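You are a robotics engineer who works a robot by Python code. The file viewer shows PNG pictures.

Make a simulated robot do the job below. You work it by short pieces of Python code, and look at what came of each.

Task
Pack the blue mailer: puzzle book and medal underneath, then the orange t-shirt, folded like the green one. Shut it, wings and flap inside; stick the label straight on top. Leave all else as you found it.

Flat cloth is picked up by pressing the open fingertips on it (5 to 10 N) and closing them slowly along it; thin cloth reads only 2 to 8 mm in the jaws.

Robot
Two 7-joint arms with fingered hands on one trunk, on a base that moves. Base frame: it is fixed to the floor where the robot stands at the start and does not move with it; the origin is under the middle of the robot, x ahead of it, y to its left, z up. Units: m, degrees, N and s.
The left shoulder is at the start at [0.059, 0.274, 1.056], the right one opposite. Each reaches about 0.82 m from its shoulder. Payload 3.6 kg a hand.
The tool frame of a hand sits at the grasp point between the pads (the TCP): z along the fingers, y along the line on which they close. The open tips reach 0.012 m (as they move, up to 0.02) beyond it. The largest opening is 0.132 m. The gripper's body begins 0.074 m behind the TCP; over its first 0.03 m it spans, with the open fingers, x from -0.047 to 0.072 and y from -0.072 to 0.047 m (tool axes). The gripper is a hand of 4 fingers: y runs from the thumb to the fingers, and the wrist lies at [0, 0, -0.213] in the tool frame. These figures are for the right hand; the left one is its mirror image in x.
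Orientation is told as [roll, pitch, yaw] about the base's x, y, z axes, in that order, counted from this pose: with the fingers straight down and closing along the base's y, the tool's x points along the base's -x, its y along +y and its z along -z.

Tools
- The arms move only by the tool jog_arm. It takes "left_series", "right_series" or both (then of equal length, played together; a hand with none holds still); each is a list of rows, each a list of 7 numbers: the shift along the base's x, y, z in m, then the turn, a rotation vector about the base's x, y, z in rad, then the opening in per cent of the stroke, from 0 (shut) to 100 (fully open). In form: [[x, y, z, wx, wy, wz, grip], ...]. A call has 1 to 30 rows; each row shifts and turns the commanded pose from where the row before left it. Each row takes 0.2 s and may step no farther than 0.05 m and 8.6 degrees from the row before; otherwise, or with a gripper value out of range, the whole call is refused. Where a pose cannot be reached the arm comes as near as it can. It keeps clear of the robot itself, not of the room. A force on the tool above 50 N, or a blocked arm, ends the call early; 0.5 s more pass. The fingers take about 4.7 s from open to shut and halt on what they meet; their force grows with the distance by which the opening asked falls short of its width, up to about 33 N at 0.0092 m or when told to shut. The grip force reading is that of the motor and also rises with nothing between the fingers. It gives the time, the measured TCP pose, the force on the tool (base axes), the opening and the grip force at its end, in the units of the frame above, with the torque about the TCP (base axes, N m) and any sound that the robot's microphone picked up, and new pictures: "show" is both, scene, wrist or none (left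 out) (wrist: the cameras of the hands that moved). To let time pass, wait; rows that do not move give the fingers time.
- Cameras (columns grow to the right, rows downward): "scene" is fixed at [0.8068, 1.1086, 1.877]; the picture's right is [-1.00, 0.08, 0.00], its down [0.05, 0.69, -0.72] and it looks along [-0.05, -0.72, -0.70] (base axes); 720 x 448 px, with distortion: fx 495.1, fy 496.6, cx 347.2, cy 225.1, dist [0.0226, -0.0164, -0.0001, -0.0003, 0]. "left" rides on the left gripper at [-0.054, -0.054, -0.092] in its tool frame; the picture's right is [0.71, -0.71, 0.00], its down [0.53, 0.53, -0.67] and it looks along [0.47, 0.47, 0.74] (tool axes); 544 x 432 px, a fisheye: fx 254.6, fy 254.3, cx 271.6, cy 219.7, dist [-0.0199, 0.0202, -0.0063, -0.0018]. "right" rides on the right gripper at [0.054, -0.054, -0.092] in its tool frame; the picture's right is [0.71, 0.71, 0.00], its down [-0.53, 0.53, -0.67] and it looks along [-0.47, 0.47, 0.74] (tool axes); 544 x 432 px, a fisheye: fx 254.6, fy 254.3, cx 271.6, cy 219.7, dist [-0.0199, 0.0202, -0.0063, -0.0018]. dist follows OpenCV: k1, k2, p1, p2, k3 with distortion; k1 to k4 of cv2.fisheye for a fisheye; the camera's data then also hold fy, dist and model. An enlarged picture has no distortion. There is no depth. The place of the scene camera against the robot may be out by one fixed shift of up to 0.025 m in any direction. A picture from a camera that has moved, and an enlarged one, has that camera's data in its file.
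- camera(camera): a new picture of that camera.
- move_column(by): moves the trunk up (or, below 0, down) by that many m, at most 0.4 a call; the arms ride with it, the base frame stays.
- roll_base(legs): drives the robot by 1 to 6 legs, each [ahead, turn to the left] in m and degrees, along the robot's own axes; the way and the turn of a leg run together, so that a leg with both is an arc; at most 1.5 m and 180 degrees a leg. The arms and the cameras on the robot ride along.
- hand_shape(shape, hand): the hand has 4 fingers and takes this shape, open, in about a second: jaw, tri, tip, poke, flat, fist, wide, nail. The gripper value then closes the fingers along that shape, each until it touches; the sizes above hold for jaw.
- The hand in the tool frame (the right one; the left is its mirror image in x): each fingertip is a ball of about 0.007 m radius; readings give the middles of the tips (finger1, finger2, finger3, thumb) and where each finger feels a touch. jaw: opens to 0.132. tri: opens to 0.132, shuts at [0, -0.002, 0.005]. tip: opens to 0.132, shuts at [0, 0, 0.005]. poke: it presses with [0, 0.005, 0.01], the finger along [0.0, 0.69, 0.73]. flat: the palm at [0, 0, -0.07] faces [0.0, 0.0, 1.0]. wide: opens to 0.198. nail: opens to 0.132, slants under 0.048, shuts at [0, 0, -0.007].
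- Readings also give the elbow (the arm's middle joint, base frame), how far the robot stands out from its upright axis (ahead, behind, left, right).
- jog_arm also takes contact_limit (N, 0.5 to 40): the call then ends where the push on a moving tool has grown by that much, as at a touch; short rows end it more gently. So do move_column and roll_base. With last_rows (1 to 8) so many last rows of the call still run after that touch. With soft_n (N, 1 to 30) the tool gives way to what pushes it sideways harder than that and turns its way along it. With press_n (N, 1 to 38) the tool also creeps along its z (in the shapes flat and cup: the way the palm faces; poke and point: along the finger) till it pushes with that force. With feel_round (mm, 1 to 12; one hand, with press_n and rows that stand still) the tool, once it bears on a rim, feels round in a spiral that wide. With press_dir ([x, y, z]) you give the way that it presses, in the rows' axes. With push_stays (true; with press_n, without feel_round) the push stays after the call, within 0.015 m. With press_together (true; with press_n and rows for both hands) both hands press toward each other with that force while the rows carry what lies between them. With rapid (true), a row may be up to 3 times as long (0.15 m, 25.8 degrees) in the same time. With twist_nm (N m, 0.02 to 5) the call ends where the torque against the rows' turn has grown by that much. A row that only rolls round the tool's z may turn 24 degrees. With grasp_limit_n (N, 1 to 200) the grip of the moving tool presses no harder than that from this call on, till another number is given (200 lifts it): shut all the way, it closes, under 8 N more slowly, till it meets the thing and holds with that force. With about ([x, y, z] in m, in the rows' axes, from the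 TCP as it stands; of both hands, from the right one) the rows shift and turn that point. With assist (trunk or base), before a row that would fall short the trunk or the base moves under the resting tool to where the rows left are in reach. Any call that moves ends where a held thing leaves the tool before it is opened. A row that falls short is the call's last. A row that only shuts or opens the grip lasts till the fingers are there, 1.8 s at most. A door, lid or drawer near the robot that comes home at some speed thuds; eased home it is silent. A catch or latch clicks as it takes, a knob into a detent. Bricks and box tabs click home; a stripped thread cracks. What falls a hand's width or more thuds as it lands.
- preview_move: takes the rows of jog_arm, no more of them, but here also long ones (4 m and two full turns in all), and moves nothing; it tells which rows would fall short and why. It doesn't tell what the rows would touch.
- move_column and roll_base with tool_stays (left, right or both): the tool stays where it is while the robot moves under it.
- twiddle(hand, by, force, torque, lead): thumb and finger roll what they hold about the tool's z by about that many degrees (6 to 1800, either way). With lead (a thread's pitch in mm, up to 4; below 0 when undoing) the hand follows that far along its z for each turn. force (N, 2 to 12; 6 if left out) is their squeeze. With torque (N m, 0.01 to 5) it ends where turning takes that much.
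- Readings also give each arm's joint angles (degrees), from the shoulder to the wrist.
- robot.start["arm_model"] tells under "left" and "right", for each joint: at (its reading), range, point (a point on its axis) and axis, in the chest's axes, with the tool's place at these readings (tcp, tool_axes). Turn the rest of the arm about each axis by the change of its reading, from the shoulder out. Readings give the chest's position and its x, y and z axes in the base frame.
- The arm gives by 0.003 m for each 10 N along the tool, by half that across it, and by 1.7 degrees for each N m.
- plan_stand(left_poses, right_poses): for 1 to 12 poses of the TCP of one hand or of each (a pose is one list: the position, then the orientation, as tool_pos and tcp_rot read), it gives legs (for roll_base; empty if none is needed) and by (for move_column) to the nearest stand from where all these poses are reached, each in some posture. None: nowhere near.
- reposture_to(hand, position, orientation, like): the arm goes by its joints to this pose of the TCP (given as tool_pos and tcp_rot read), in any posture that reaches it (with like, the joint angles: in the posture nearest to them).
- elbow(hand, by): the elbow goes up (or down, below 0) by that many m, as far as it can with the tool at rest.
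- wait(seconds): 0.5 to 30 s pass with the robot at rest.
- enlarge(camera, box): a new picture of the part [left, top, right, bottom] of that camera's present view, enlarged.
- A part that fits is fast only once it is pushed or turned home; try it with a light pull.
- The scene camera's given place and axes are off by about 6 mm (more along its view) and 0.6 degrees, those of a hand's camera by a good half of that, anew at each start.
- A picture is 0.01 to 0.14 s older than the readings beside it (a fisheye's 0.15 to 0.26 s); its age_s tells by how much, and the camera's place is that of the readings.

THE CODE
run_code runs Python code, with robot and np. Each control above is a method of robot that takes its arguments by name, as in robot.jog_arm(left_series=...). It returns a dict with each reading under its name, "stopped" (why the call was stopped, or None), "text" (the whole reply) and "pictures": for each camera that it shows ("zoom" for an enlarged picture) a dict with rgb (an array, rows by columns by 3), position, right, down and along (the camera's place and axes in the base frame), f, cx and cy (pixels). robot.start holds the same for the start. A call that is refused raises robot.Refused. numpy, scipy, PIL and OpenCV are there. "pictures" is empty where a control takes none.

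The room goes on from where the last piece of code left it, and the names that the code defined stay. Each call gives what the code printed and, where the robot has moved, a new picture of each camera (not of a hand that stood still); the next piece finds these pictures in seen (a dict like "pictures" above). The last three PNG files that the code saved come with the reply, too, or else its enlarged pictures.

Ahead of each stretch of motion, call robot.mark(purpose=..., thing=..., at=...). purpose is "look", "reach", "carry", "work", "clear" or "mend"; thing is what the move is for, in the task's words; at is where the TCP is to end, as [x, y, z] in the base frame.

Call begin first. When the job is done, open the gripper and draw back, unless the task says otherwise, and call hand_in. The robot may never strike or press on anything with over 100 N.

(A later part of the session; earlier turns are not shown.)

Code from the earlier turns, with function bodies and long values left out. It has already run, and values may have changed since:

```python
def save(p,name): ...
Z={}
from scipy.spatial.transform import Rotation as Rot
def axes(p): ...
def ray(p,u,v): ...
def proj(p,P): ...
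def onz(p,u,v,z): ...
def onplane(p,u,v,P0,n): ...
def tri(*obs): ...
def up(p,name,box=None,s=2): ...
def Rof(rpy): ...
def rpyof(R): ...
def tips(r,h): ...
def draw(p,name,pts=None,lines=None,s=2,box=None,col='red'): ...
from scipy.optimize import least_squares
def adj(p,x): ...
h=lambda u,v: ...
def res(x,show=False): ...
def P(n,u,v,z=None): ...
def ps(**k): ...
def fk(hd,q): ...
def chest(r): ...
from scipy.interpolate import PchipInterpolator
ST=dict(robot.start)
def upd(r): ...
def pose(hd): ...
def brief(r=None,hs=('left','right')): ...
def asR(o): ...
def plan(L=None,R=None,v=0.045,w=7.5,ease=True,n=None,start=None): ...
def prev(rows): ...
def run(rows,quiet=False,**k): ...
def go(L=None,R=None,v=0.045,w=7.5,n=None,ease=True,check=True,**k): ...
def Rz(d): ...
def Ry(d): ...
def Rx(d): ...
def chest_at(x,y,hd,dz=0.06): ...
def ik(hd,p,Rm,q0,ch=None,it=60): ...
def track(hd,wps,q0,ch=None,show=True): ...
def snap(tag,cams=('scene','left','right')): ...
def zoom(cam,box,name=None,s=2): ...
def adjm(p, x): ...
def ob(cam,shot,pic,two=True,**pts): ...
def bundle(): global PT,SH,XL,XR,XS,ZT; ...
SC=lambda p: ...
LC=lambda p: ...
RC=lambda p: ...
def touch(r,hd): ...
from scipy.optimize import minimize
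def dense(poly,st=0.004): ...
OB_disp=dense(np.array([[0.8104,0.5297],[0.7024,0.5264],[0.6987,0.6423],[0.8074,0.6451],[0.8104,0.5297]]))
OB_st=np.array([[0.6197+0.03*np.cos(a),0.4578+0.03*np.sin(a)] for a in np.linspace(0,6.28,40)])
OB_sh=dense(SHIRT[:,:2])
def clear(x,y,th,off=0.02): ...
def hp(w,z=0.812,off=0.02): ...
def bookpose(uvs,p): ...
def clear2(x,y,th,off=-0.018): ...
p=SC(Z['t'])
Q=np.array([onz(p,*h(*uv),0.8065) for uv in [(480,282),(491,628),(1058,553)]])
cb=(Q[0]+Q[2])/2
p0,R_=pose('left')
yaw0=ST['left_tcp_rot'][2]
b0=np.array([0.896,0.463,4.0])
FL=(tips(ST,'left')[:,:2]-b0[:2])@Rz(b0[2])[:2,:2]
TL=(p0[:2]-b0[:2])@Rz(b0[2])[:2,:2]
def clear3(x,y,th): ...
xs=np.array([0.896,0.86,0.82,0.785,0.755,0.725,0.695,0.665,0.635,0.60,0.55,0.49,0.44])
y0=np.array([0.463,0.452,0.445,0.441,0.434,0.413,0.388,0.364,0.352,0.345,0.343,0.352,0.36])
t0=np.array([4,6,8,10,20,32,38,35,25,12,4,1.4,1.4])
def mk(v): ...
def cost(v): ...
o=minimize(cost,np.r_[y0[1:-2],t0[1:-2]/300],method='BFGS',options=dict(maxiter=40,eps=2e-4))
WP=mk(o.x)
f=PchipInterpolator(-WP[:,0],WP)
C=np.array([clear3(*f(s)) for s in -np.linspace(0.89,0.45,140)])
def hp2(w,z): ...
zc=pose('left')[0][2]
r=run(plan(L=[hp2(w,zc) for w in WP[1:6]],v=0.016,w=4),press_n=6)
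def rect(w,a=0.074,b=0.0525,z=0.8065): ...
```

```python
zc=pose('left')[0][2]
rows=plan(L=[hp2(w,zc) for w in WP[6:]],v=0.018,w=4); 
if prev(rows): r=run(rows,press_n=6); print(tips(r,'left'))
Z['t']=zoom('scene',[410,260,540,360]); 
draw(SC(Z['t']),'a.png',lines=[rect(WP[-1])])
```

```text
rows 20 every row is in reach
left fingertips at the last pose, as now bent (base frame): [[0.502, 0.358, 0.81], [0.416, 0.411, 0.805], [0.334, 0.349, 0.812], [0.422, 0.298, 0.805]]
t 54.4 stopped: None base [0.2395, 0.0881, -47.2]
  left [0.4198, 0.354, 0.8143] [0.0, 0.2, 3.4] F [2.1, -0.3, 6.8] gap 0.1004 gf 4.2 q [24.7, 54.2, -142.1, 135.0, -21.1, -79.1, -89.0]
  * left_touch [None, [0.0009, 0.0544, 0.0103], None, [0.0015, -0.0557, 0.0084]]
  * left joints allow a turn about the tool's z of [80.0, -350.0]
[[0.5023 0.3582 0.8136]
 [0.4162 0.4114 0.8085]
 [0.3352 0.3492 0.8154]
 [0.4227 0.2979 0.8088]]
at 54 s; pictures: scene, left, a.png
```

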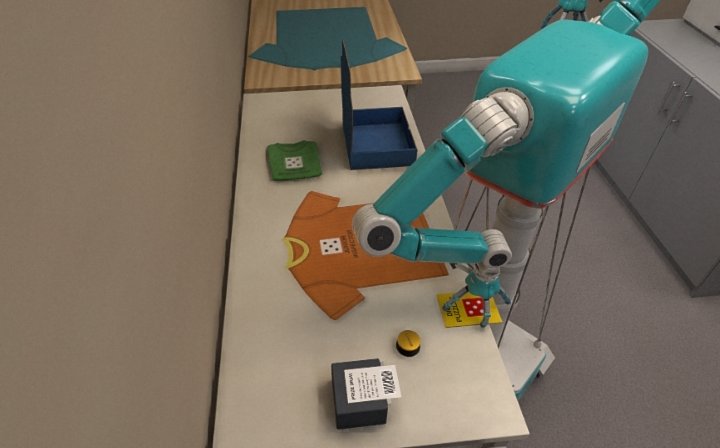

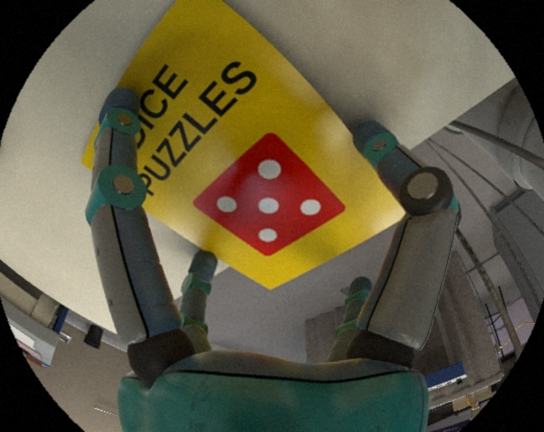

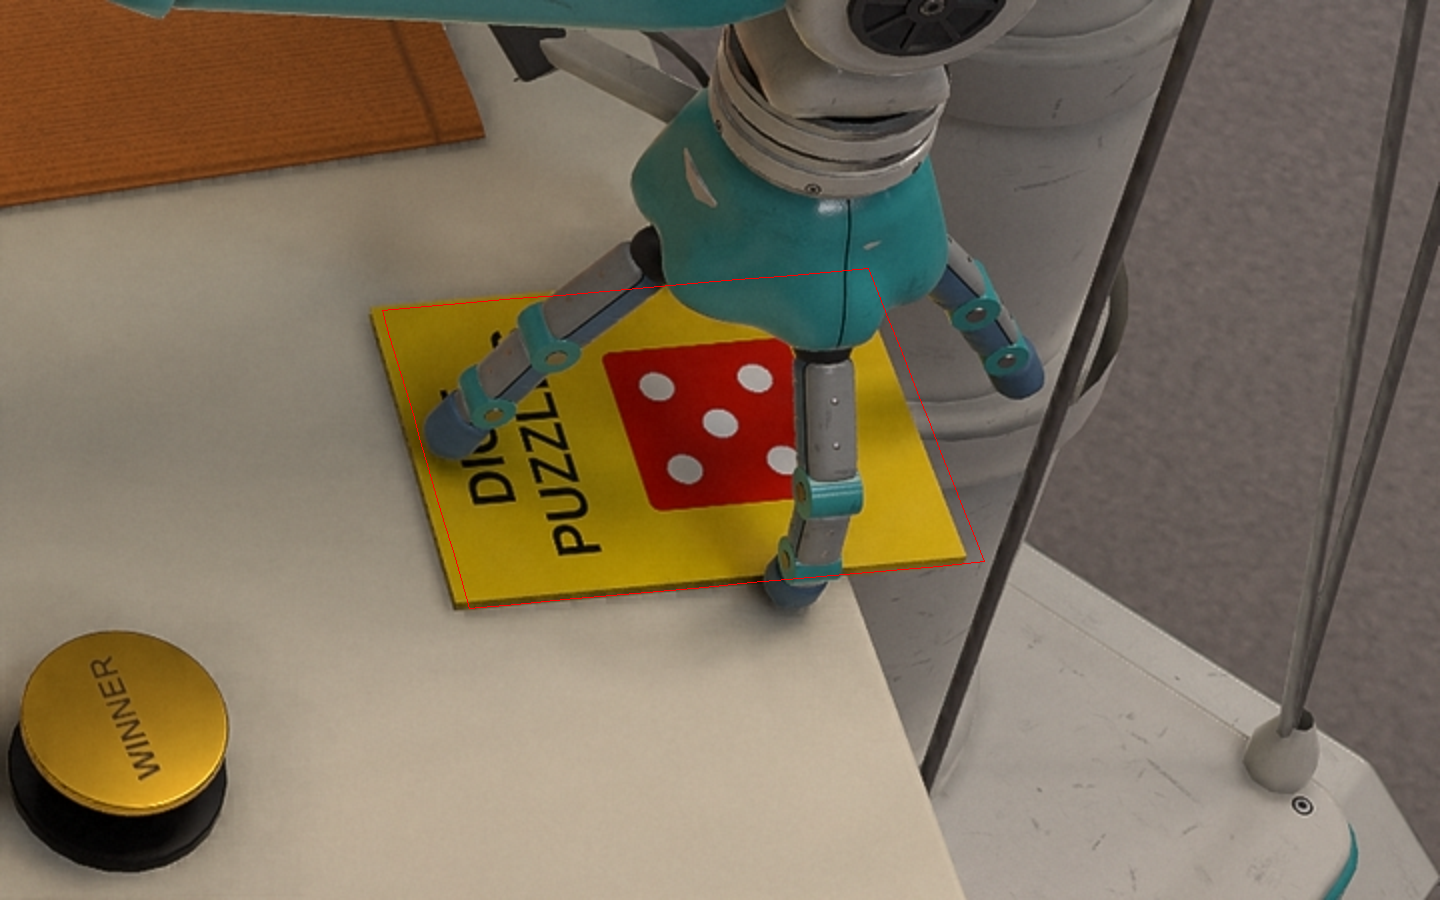

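```python
p=SC(Z['t']); Q=np.array([onz(p,*h(*uv),0.8075) for uv in [(370,308),(454,603),(966,557)]]); print(Q,(Q[0]+Q[2])/2,np.degrees(np.arctan2(*(Q[1]-Q[2])[1::-1])))
print('edge',[onz(p,*h(*uv),0.8035) for uv in [(848,577),(963,897)]])
print('tip2',onz(p,*h(795,578),0.811))
p=LC(seen['left'])
print('edge L',[onz(p,*uv,0.802) for uv in [(412,149),(514,77),(228,268)]]); print(onz(p,269,290,0.806),onz(p,82,162,0.806))
Z['t2']=zoom('left',[150,230,290,310],'a.png')
```

```text
[[0.519  0.3089 0.8075]
 [0.517  0.4128 0.8075]
 [0.3699 0.4093 0.8075]] [0.4444 0.3591 0.8075] 1.3620095728185284
edge [array([0.4033, 0.4106, 0.8035]), array([0.4015, 0.5122, 0.8035])]
tip2 [0.4211 0.4146 0.811 ]
edge L [array([0.3982, 0.283 , 0.802 ]), array([0.4008, 0.2043, 0.802 ]), array([0.3942, 0.4178, 0.802 ])]
[0.3597 0.411  0.806 ] [0.509  0.4119 0.806 ]
at 54 s; pictures: a.png
```

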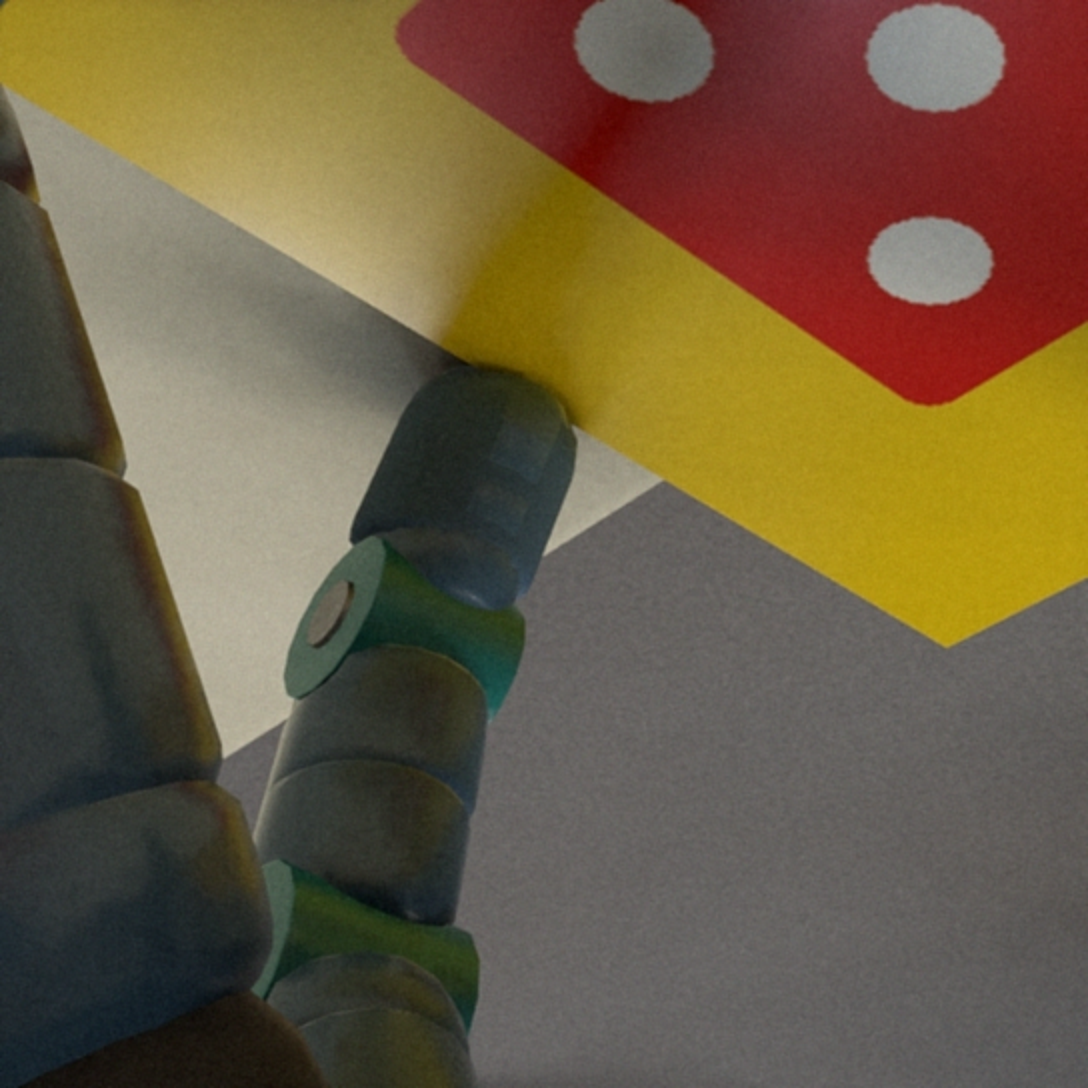

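```python
robot.mark(purpose='carry',thing='puzzle book',at=[0.394,0.354,0.815])
rows=[[-0.003,0,0.0005,0,0,-0.004,72],[-0.006,0,0.0005,0,0,-0.007,72],[-0.007,0,0.0003,0,0,-0.007,72],[-0.006,0,0,0,0,-0.007,72],[-0.004,0,0,0,0,-0.005,72]]
r=run({'left_series':rows}); print(tips(r,'left'))
Z['t']=zoom('scene',[435,280,525,340],'a.png')
Z['t2']=zoom('left',[150,230,290,310],'b.png')
```

```text
t 55.9 stopped: None base [0.2395, 0.0881, -47.2]
  left [0.3934, 0.3542, 0.8157] [0.3, 0.4, 1.4] F [0.0, -0.7, 4.4] gap 0.0948 gf 3.4 q [15.2, 55.2, -133.7, 134.8, -21.8, -81.1, -98.4]
  * left_touch [None, [0.0007, 0.0542, 0.0109], None, [0.0003, -0.0498, 0.0086]]
  * left joints allow a turn about the tool's z of [80.0, -350.0]
[[0.476  0.3555 0.8147]
 [0.3921 0.407  0.8113]
 [0.3087 0.3523 0.8171]
 [0.3953 0.2999 0.8085]]
at 56 s; pictures: scene, left, a.png, b.png
```

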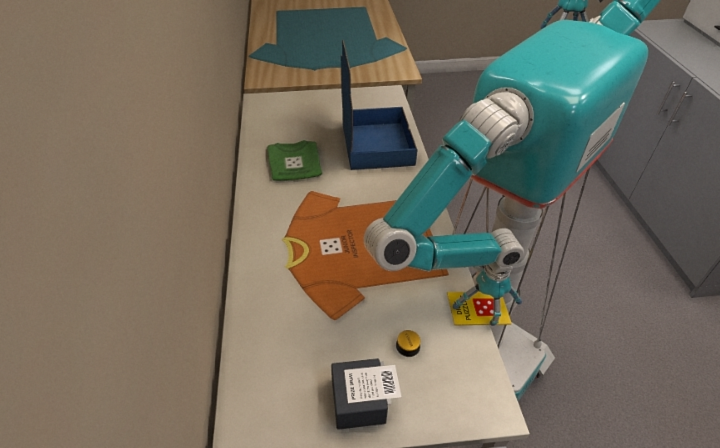

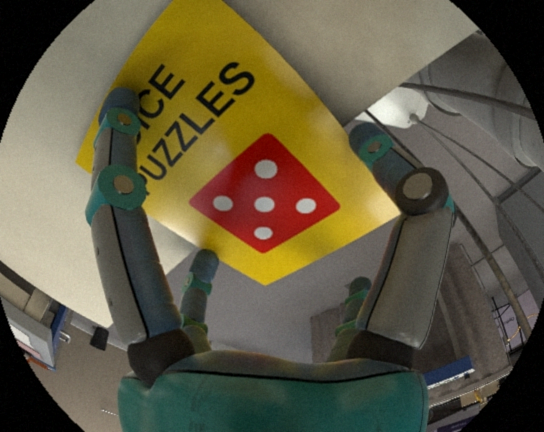

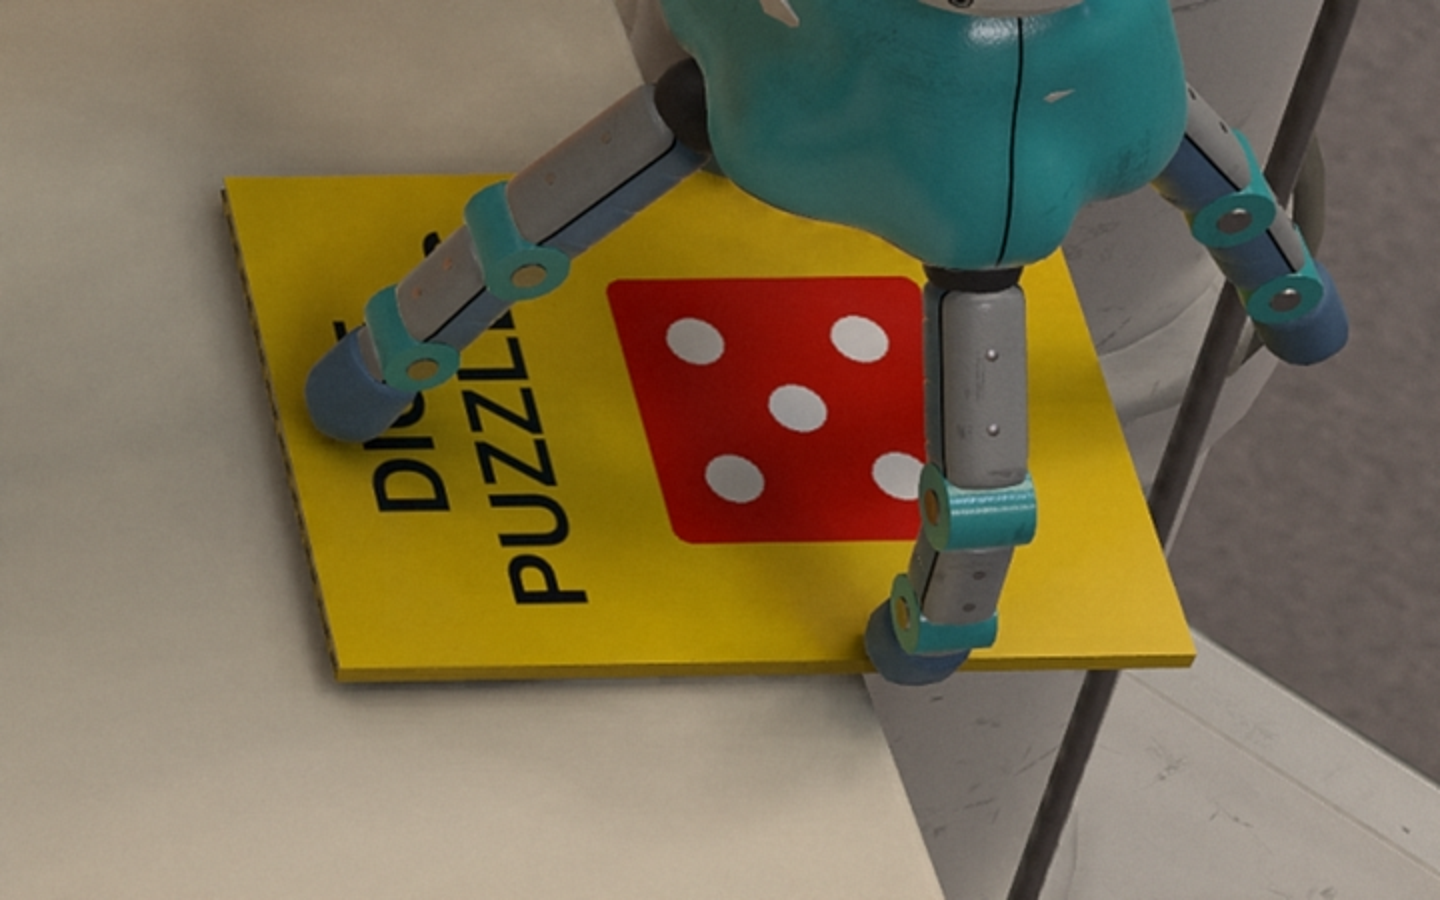

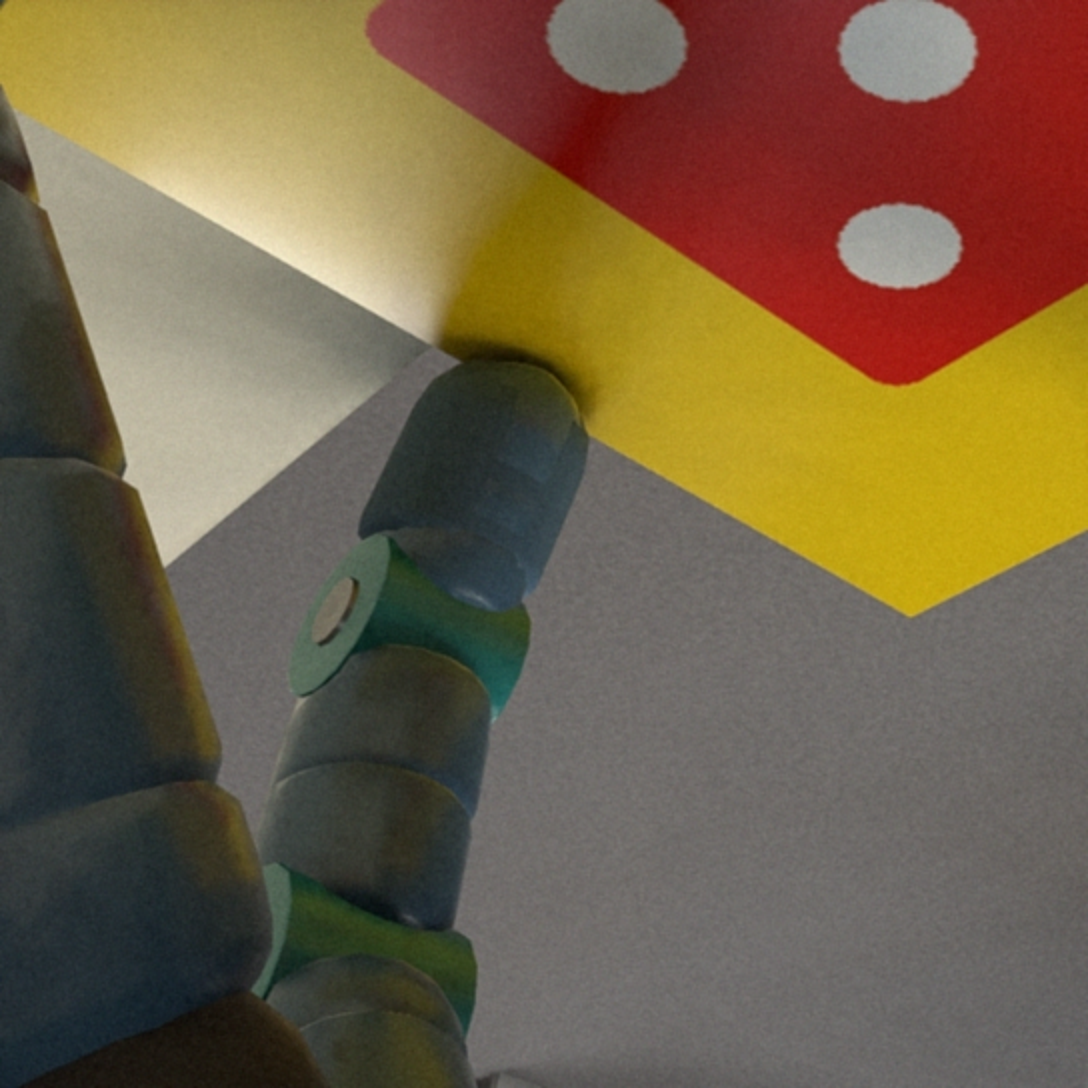

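```python
robot.mark(purpose='reach',thing='puzzle book',at=[0.390,0.354,0.806])
r=run({'left_series':[[0,0,0,0,0,0,g] for g in(77,81,84)]+[[-0.002,0,0,0,0,0,87],[-0.0015,0,0,0,0,0,87]]},quiet=True)
r=run({'left_series':[[0,0,-0.0032,0,0,0,87]]*3},contact_limit=2.5); print(tips(r,'left'))
Z['t']=zoom('scene',[435,280,525,340],'a.png')
Z['t2']=zoom('left',[150,230,290,310],'b.png')
```

```text
t 59.8 stopped: None base [0.2395, 0.0881, -47.2]
  left [0.39, 0.3532, 0.8046] [-0.2, 0.4, 1.4] F [-0.4, 0.3, 0.1] gap 0.1144 gf 0.1 q [9.2, 57.7, -126.3, 132.7, -22.7, -77.8, -103.8]
  * left joints allow a turn about the tool's z of [90.0, -350.0]
[[0.4863 0.3555 0.8131]
 [0.3885 0.4171 0.7995]
 [0.2941 0.3504 0.8149]
 [0.3909 0.2884 0.7982]]
at 60 s; pictures: scene, left, a.png, b.png
```

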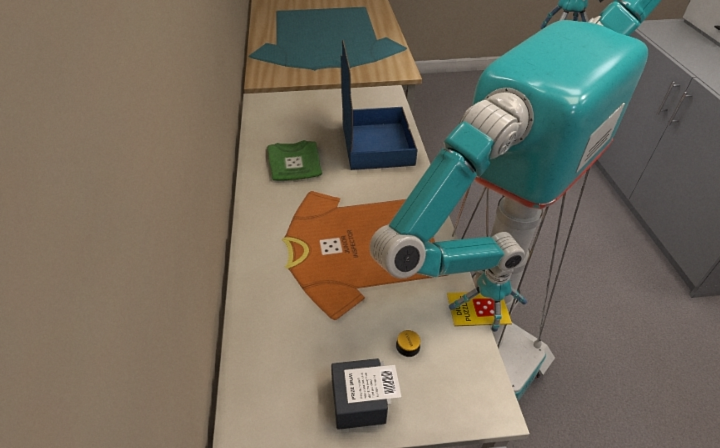

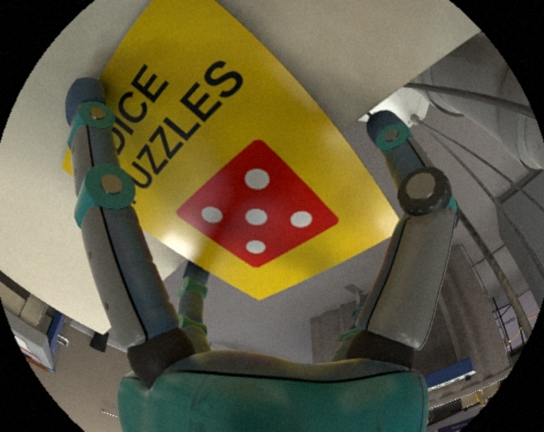

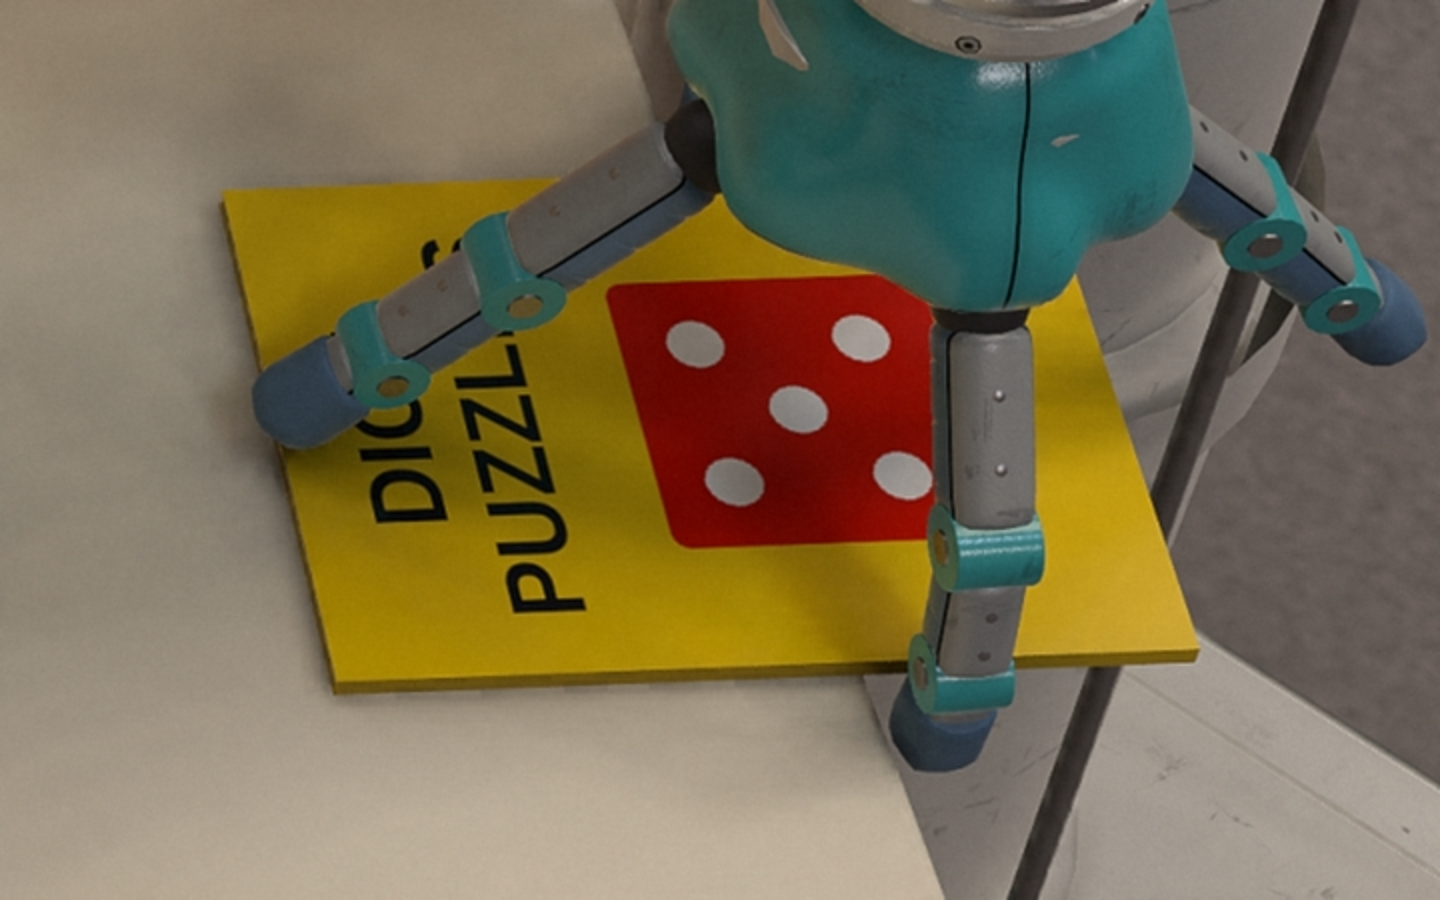

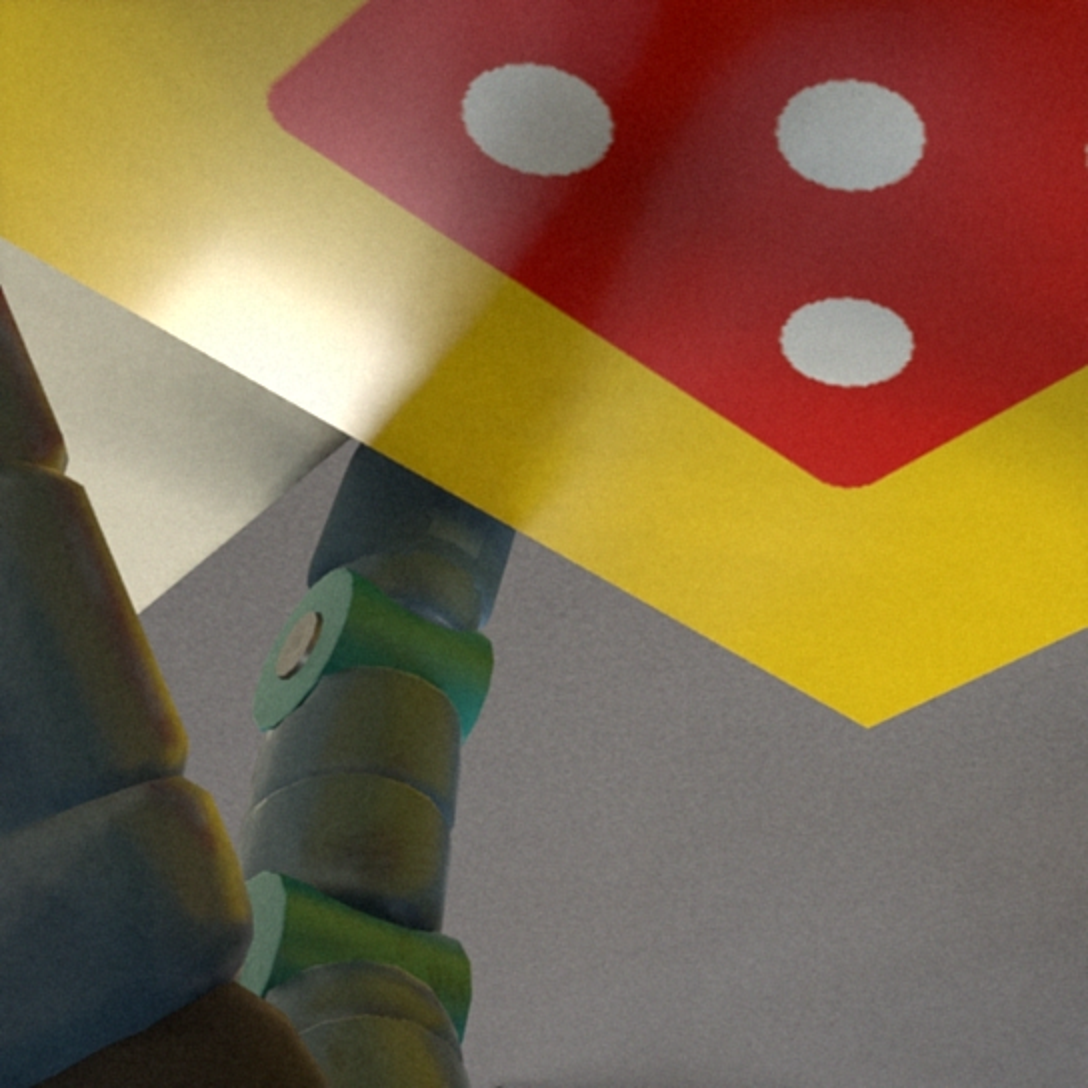

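```python
rows=[[0,0,0.0003,0,-0.03,0,g] for g in(85,82.5,80)]+[[0,0,0,0,0,0,g] for g in(78,76,73,70,70,70,70)]
r=run({'left_series':rows},grasp_limit_n=14); print(tips(r,'left'),r['left_fingertips'])
robot.mark(purpose='carry',thing='puzzle book',at=[0.585,-0.36,0.815])
r=run({'left_series':[[0,0,0.003,0,0,0,70],[0.001,0,0.005,0,0,0,70],[0.004,0,0.006,0,0,0,70],[0.008,0,0.004,0,0,0,70]]}); print(r['left_fingertips'])
Z['t']=zoom('scene',[425,270,535,340],'a.png')
```

```text
t 63.6 stopped: None base [0.2395, 0.0881, -47.2]
  left [0.3892, 0.3532, 0.8058] [-0.5, -4.9, 1.5] F [0.0, 0.2, 1.2] gap 0.0924 gf 6.9 q [6.0, 54.7, -125.3, 131.7, -25.1, -85.7, -104.1]
  * left_mean force [-0.28, 0.31, 0.79]
  * left_touch [[-0.0873, 0.001, 0.0012], [-0.0003, 0.0552, -0.0109], None, [0.0, -0.0498, 0.0003]]
  * right_mean force [0.35, 0.24, -0.59]
  * left joints allow a turn about the tool's z of [90.0, -340.0]
[[0.4773 0.3554 0.8162]
 [0.3877 0.4057 0.8001]
 [0.305  0.3507 0.7993]
 [0.3908 0.2998 0.8015]] [[-0.0887, -0.0001, -0.0028], [0.0006, 0.0526, 0.0052], [0.0845, -0.0003, -0.0007], [0.0002, -0.0534, 0.0048]]
t 65.1 stopped: None base [0.2395, 0.0881, -47.2]
  left [0.403, 0.3539, 0.8238] [-0.4, -4.7, 1.5] F [-0.5, 0.2, -0.6] gap 0.0903 gf 1.5 q [7.7, 58.5, -126.6, 136.1, -25.8, -85.6, -105.0]
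  * left_touch [None, [0.0005, 0.053, -0.0312], None, [-0.0005, -0.0468, -0.0003]]
  * left joints allow a turn about the tool's z of [80.0, -340.0]
[[-0.0833, 0.0001, -0.0004], [0.0001, 0.0519, 0.0062], [0.0871, -0.0001, -0.0019], [-0.0002, -0.0524, 0.0048]]
at 65 s; pictures: scene, left, a.png
```

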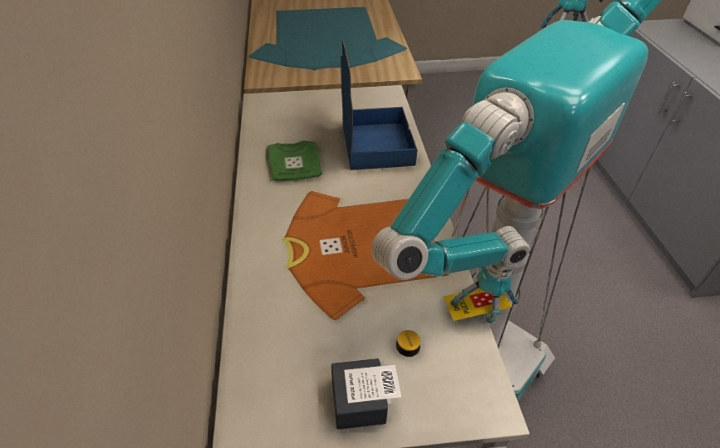

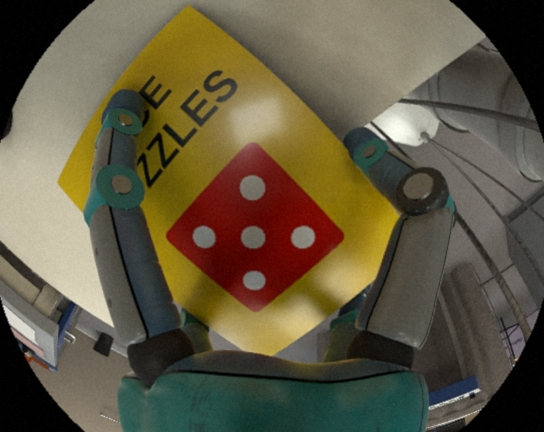

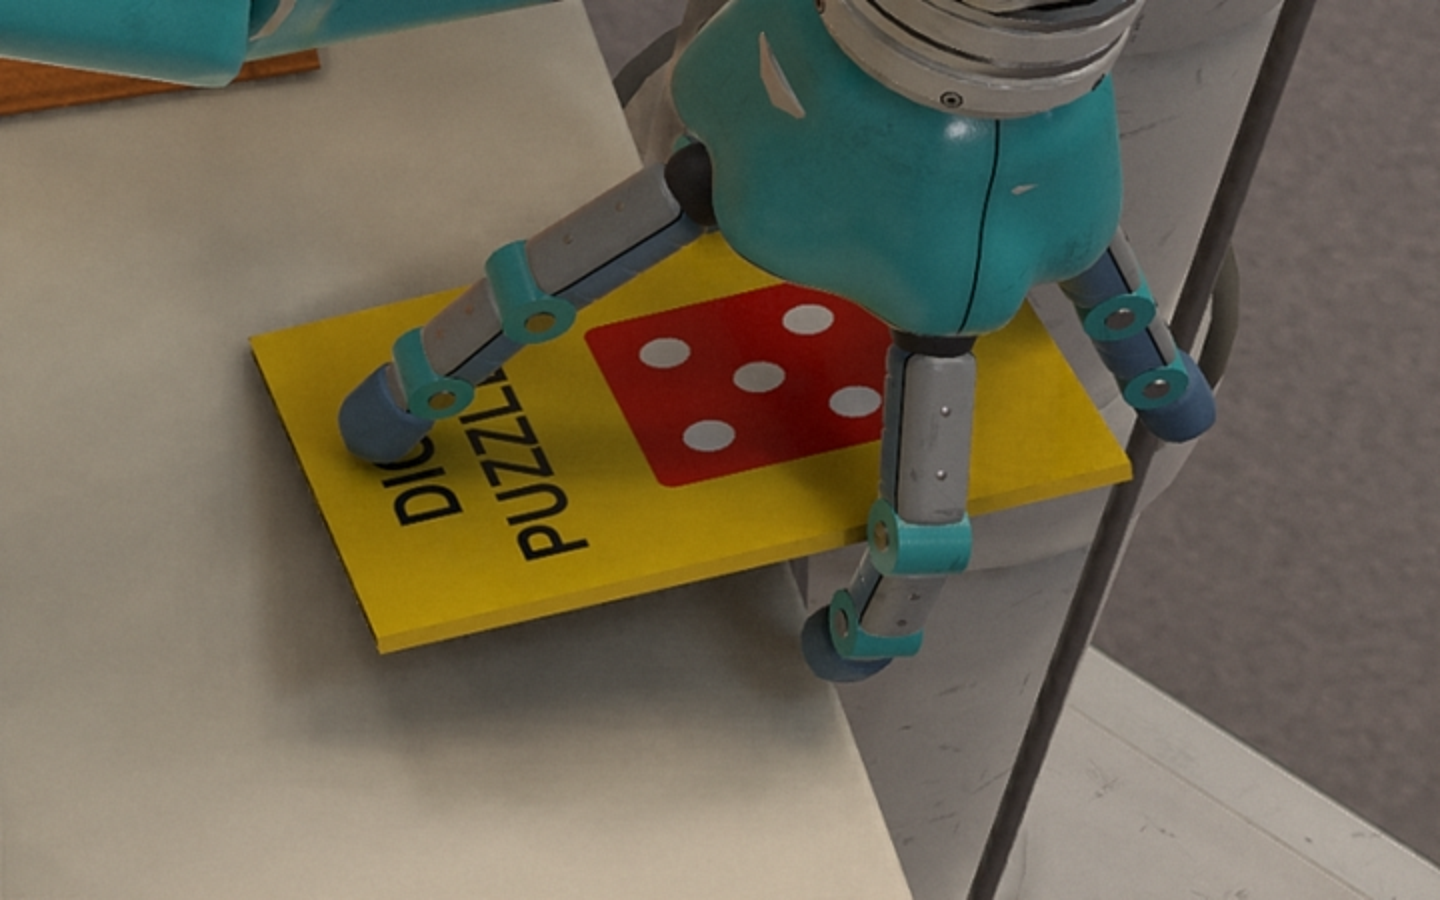

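```python
# book model: x toward title end, origin at the centre of the top face
b0=SC(Z['book']); Qb=np.array([onz(b0,*uv,0.8065) for uv in [(164,100),(567,75),(571,346),(144,373)]]); cb=Qb.mean(0)
ex=(Qb[0]+Qb[3]-Qb[1]-Qb[2]); ex/=np.linalg.norm(ex); Rb=np.c_[ex,np.cross([0,0,1],ex),[0,0,1]]
BM={k:(onz(b0,*uv,0.8065)-cb)@Rb for k,uv in dict(RR=(164,100),FR=(567,75),FL=(571,346),RL=(144,373),dRR=(371,181),dFR=(453,175),dC=(412,216),dRL=(370,256),dFL=(453,251)).items()}
def pnp(model,obs,x0):
    def f(x):
        Rm=Rot.from_rotvec(x[3:]).as_matrix(); return np.concatenate([(proj(p,Rm@model[k]+x[:3])[0]-uv) for p,k,uv in obs])
    o=least_squares(f,x0); print('rms',np.sqrt(np.mean(o.fun**2))); return o.x[:3],Rot.from_rotvec(o.x[3:]).as_matrix()
def intool(hd,X): p,Rm=pose(hd); return (np.array(X)-p)@Rm
pl=LC(seen['left']); psn=SC(Z['t'])
for obs in ([(pl,k,uv) for k,uv in dict(RR=(191,4),RL=(58,182),dRR=(252,187),dFR=(303,237),dC=(253,237),dRL=(204,237),dFL=(254,280)).items()],
            [(psn,k,h(*uv)) for k,uv in dict(RR=(249,338),RL=(378,640),FL=(1130,462),dRR=(665,353),dFR=(808,319),dC=(759,376),dRL=(709,435),dFL=(855,401)).items()]):
    t,Rm=pnp(BM,obs,np.r_[0.43,0.355,0.83,0.2,0.1,0]); print(t,Rot.from_matrix(Rm).as_euler('xyz',degrees=True))
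    for k in('RR','RL','FL','FR'): print(k,Rm@BM[k]+t,intool('left',Rm@BM[k]+t))
```

```text
rms 0.5125252605661916
[0.4256 0.3605 0.8386] [18.4973 12.615   3.5363]
RR [0.4972 0.3153 0.8062] [-0.0914 -0.0409  0.0254]
RL [0.4975 0.4146 0.8388] [-0.0969  0.0582 -0.0075]
FL [0.3546 0.406  0.8709] [ 0.043   0.053  -0.0512]
FR [0.3532 0.3062 0.8385] [ 0.0497 -0.0465 -0.0185]
rms 0.25805760030321917
[0.4287 0.3596 0.8357] [19.2946 12.1185  3.0961]
RR [0.5    0.314  0.8032] [-0.0939 -0.0422  0.0286]
RL [0.5011 0.4129 0.8372] [-0.1004  0.0564 -0.0056]
FL [0.3579 0.4054 0.8681] [ 0.04    0.0523 -0.0481]
FR [0.3557 0.306  0.8342] [ 0.0475 -0.0467 -0.014 ]
at 65 s; pictures: none, as the robot has not moved
```

```python
rows=[[0.003,0,0,0,0,0,66],[0.006,0,0,0,0,0,62],[0.008,0,0,0,0,0,60],[0.008,0,0.002,0,0,0,60],[0.008,-0.002,0.005,0,0,0,60],[0.008,-0.003,0.007,0,0,0,60],[0.004,-0.002,0.005,0,0,0,60]]
r=run({'left_series':rows},grasp_limit_n=7); print(r['left_fingertips'])
Z['t']=zoom('scene',[410,260,520,335],'a.png')
```

```text
t 66.9 stopped: None base [0.2395, 0.0881, -47.2]
  left [0.4478, 0.3465, 0.8425] [-0.4, -4.6, 1.4] F [-0.5, 0.1, -0.6] gap 0.0892 gf 7.6 q [14.8, 67.7, -127.9, 141.8, -23.8, -79.9, -106.6]
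  * left_touch [None, [-0.0013, 0.0528, -0.0341], None, [0.0002, -0.0474, 0.0002]]
  * left joints allow a turn about the tool's z of [80.0, -350.0]
[[-0.076, 0.0, 0.0044], [-0.0004, 0.0454, 0.0045], [0.075, -0.0004, 0.0035], [0.0, -0.0499, 0.0049]]
at 67 s; pictures: scene, left, a.png
```

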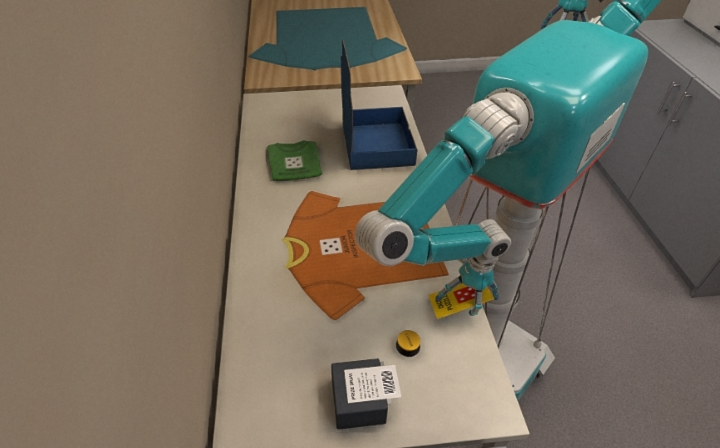

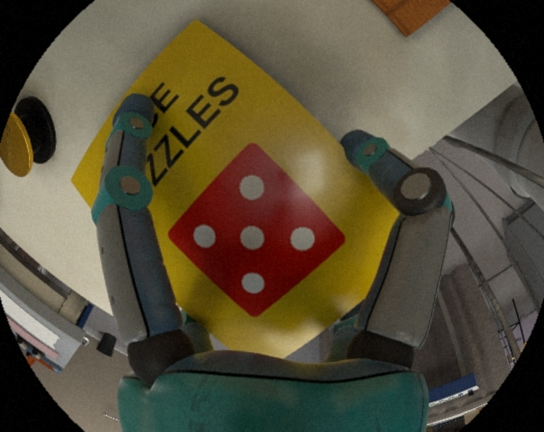

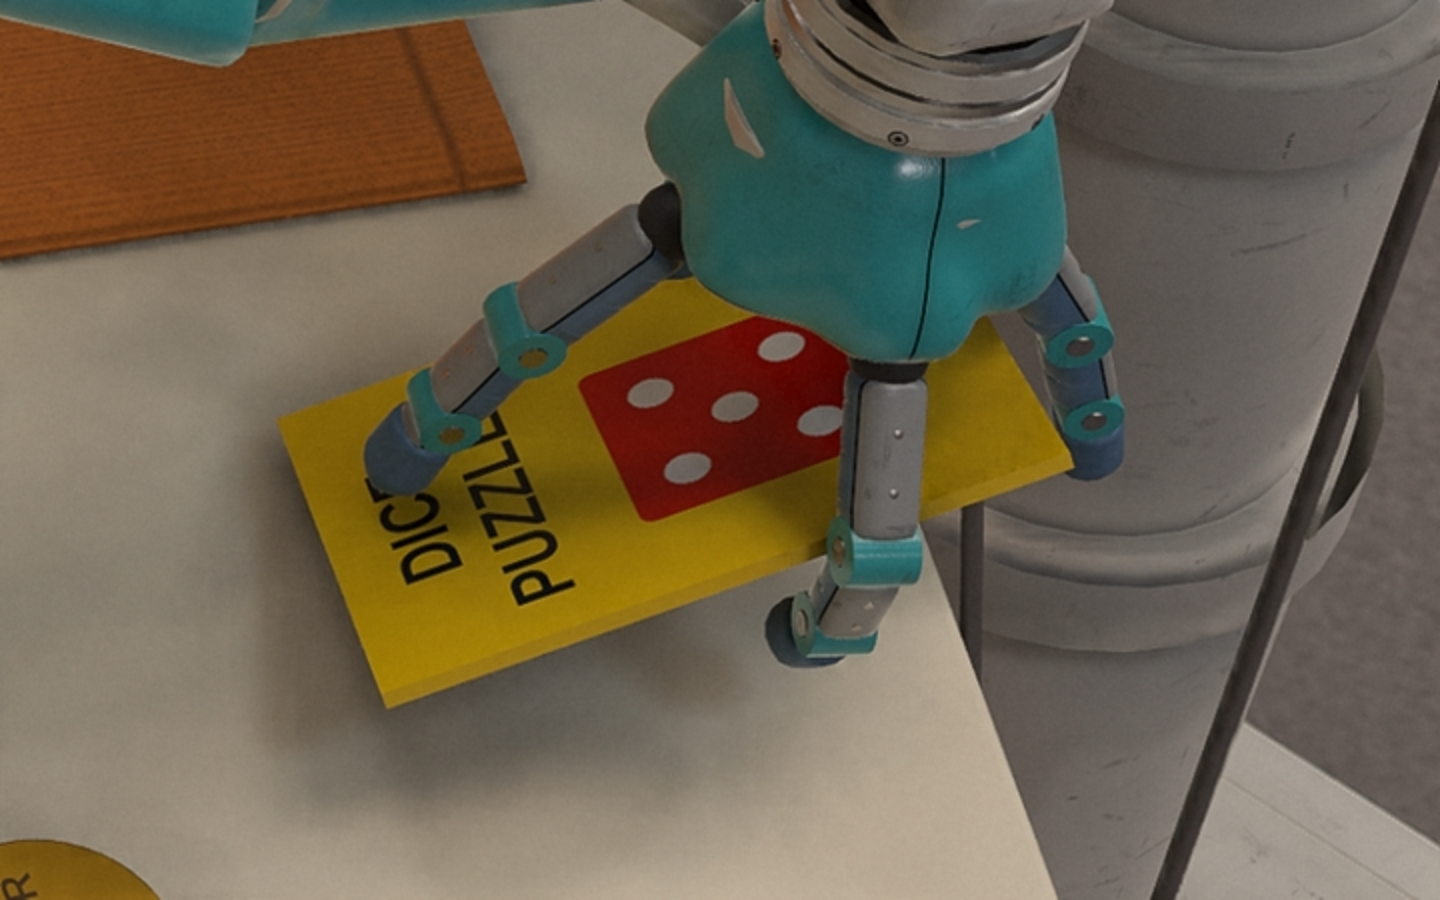

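```python
pl=LC(seen['left'])
obs=[(pl,k,uv) for k,uv in dict(RR=(197,18),RL=(71,180),dRR=(251,188),dFR=(302,238),dC=(252,237),dRL=(204,236),dFL=(253,283)).items()]
t,Rm=pnp(BM,obs,np.r_[0.47,0.355,0.85,0.3,0.2,0]); print(t,Rot.from_matrix(Rm).as_euler('xyz',degrees=True))
BT={k:intool('left',Rm@BM[k]+t) for k in('RR','RL','FL','FR')}
for k in BT: print(k,Rm@BM[k]+t,BT[k])
c,C=chest(ST)
q=track('left',[((0.56,0.335,0.86),(0,-4,0)),((0.68,0.28,0.89),(0,0,-15)),((0.75,0.15,0.90),(0,0,-40)),((0.70,0.0,0.92),(0,0,-70))],ST['left_joint angles'])
print(prev(plan(L=[((0.56,0.335,0.86),(0,-4,0)),((0.68,0.28,0.89),(0,0,-15)),((0.75,0.15,0.90),(0,0,-40)),((0.68,0.0,0.92),(0,0,-70))],v=0.03)))
```

```text
rms 0.4764214195778692
[0.4704 0.3545 0.8554] [20.0001 19.5704  6.1325]
RR [0.5391 0.3125 0.8137] [-0.0878 -0.036   0.0362]
RL [0.5397 0.4114 0.8477] [-0.0936  0.0626  0.0019]
FL [0.4023 0.3968 0.8969] [ 0.0398  0.051  -0.0582]
FR [0.4006 0.2974 0.8632] [ 0.0466 -0.0481 -0.0242]
left [0.56  0.335 0.86 ] [ 0. -4.  0.] q [  44.   86. -141.  142.  -13.  -55. -110.] err 0.0021 elbow [0.74 0.4  1.27]
left [0.68 0.28 0.89] [  0.   0. -15.] q [  78.   97. -145.  133.   37.  -33. -164.] err 0.0001 elbow [0.73 0.41 1.36]
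left [0.75 0.15 0.9 ] [  0.   0. -40.] q [ 101.   68. -146.  121.   57.  -21. -171.] err 0.1063 elbow [0.77 0.24 1.39]
left [0.7  0.   0.92] [  0.   0. -70.] q [ 116.   30. -146.  118.   56.   -3. -171.] err 0.1638 elbow [0.67 0.05 1.44]
rows 21 left hand would fall short: row 11, 12, 13, 14, 16 (row 11: joint 3, 7 at its end (1 is at the shoulder); short by 0.01 m and 2.0 degrees; another posture of the arm reaches the last pose; with assist the robot looks for a place from which the rows are in reach)
left fingertips at the last pose, as now bent (base frame): [[0.706, -0.071, 0.916], [0.722, 0.016, 0.915], [0.654, 0.071, 0.916], [0.634, -0.016, 0.915]]
False
at 67 s; pictures: scene
```

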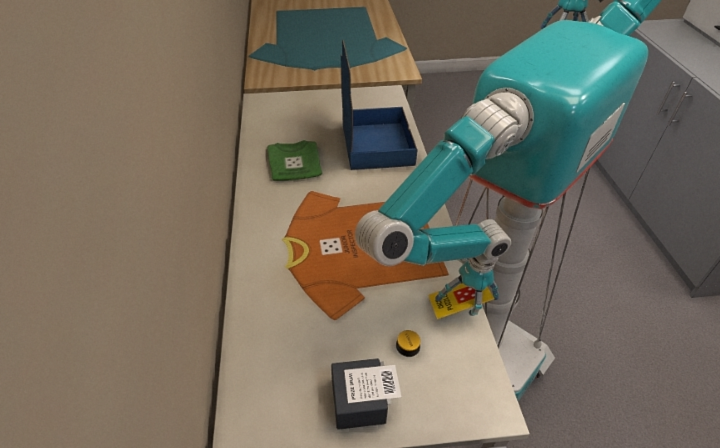

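```python
W1=[((0.55,0.335,0.858),(0,-4,0)),((0.68,0.33,0.872),(0,-2,2)),((0.79,0.29,0.885),(0,0,0)),((0.85,0.20,0.90),(0,0,-10))]
q=track('left',W1,ST['left_joint angles'])
c,C=chest(ST)
for dz in(-0.05,-0.1,-0.15,-0.2):
    ch=(c+np.array([0.0075,-0.007,0])*dz/-0.2+[0,0,dz],Rz(-47.2)@Ry(-dz*15)); q,e,el=ik('left',*W1[-1],q,ch); print(q.round(0),e,el)
ch=chest_at(0.2395,0.088,-61,0.06); ch=(ch[0]-Rz(-61)@[0.008,0,0],Rz(-61)@Ry(3.1))
track('left',[((0.72,-0.02,0.93),(0,0,-50)),((0.60,-0.14,0.95),(0,0,-80)),((0.58,-0.375,0.95),(0,0,-88.5)),((0.58,-0.375,0.82),(0,0,-88.5))],q,ch)
print(prev(plan(L=W1,v=0.03)))
```

```text
left [0.55  0.335 0.858] [ 0. -4.  0.] q [  42.   84. -140.  143.  -14.  -58. -109.] err 0.0024 elbow [0.74 0.4  1.26]
left [0.68  0.33  0.872] [ 0. -2.  2.] q [  67.  101. -144.  130.   23.  -28. -142.] err 0.0001 elbow [0.72 0.43 1.35]
left [0.79  0.29  0.885] [0. 0. 0.] q [  85.   94. -146.  113.   68.  -22. -171.] err 0.0437 elbow [0.74 0.39 1.37]
left [0.85 0.2  0.9 ] [  0.   0. -10.] q [  92.   80. -146.  105.   84.  -23. -171.] err 0.0814 elbow [0.77 0.31 1.37]
[ 101.   89. -146.  110.   88.  -34. -171.] 0.10186819699507885 [0.7519 0.3499 1.3446]
[  95.  101. -126.  114.   89.  -51. -171.] 0.12314222097858975 [0.7305 0.4007 1.288 ]
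[  61.  107.  -79.  116.   94.  -64. -171.] 0.13476479330615918 [0.7146 0.4281 1.2318]
[  88.  111.  -98.  117.   98.  -72. -171.] 0.14310761097187638 [0.703  0.4366 1.1951]
left [ 0.72 -0.02  0.93] [  0.   0. -50.] q [  32.   72.   -8.  132.   92. -114. -171.] err 0.1088 elbow [0.81 0.22 1.03]
left [ 0.6  -0.14  0.95] [  0.   0. -80.] q [  66.   51.  -39.  124.   91. -114. -171.] err 0.1268 elbow [0.78 0.05 1.05]
left [ 0.58  -0.375  0.95 ] [  0.   0. -88.] q [  94.   28.  -69.   65.   90.  -93. -171.] err 0.2476 elbow [ 0.68 -0.08  1.13]
left [ 0.58  -0.375  0.82 ] [  0.   0. -88.] q [  88.   26.  -84.   66.   90.  -75. -171.] err 0.2456 elbow [ 0.68 -0.08  1.09]
rows 17 left hand would fall short: row 12, 13, 14, 15, 17 (row 12: joint 3, 7 at its end (1 is at the shoulder); short by 0.027 m and 1.0 degrees; another posture of the arm reaches the last pose; with assist the robot looks for a place from which the rows are in reach)
left fingertips at the last pose, as now bent (base frame): [[0.925, 0.187, 0.896], [0.858, 0.245, 0.895], [0.776, 0.213, 0.896], [0.842, 0.152, 0.895]]
False
at 67 s; pictures: scene
```

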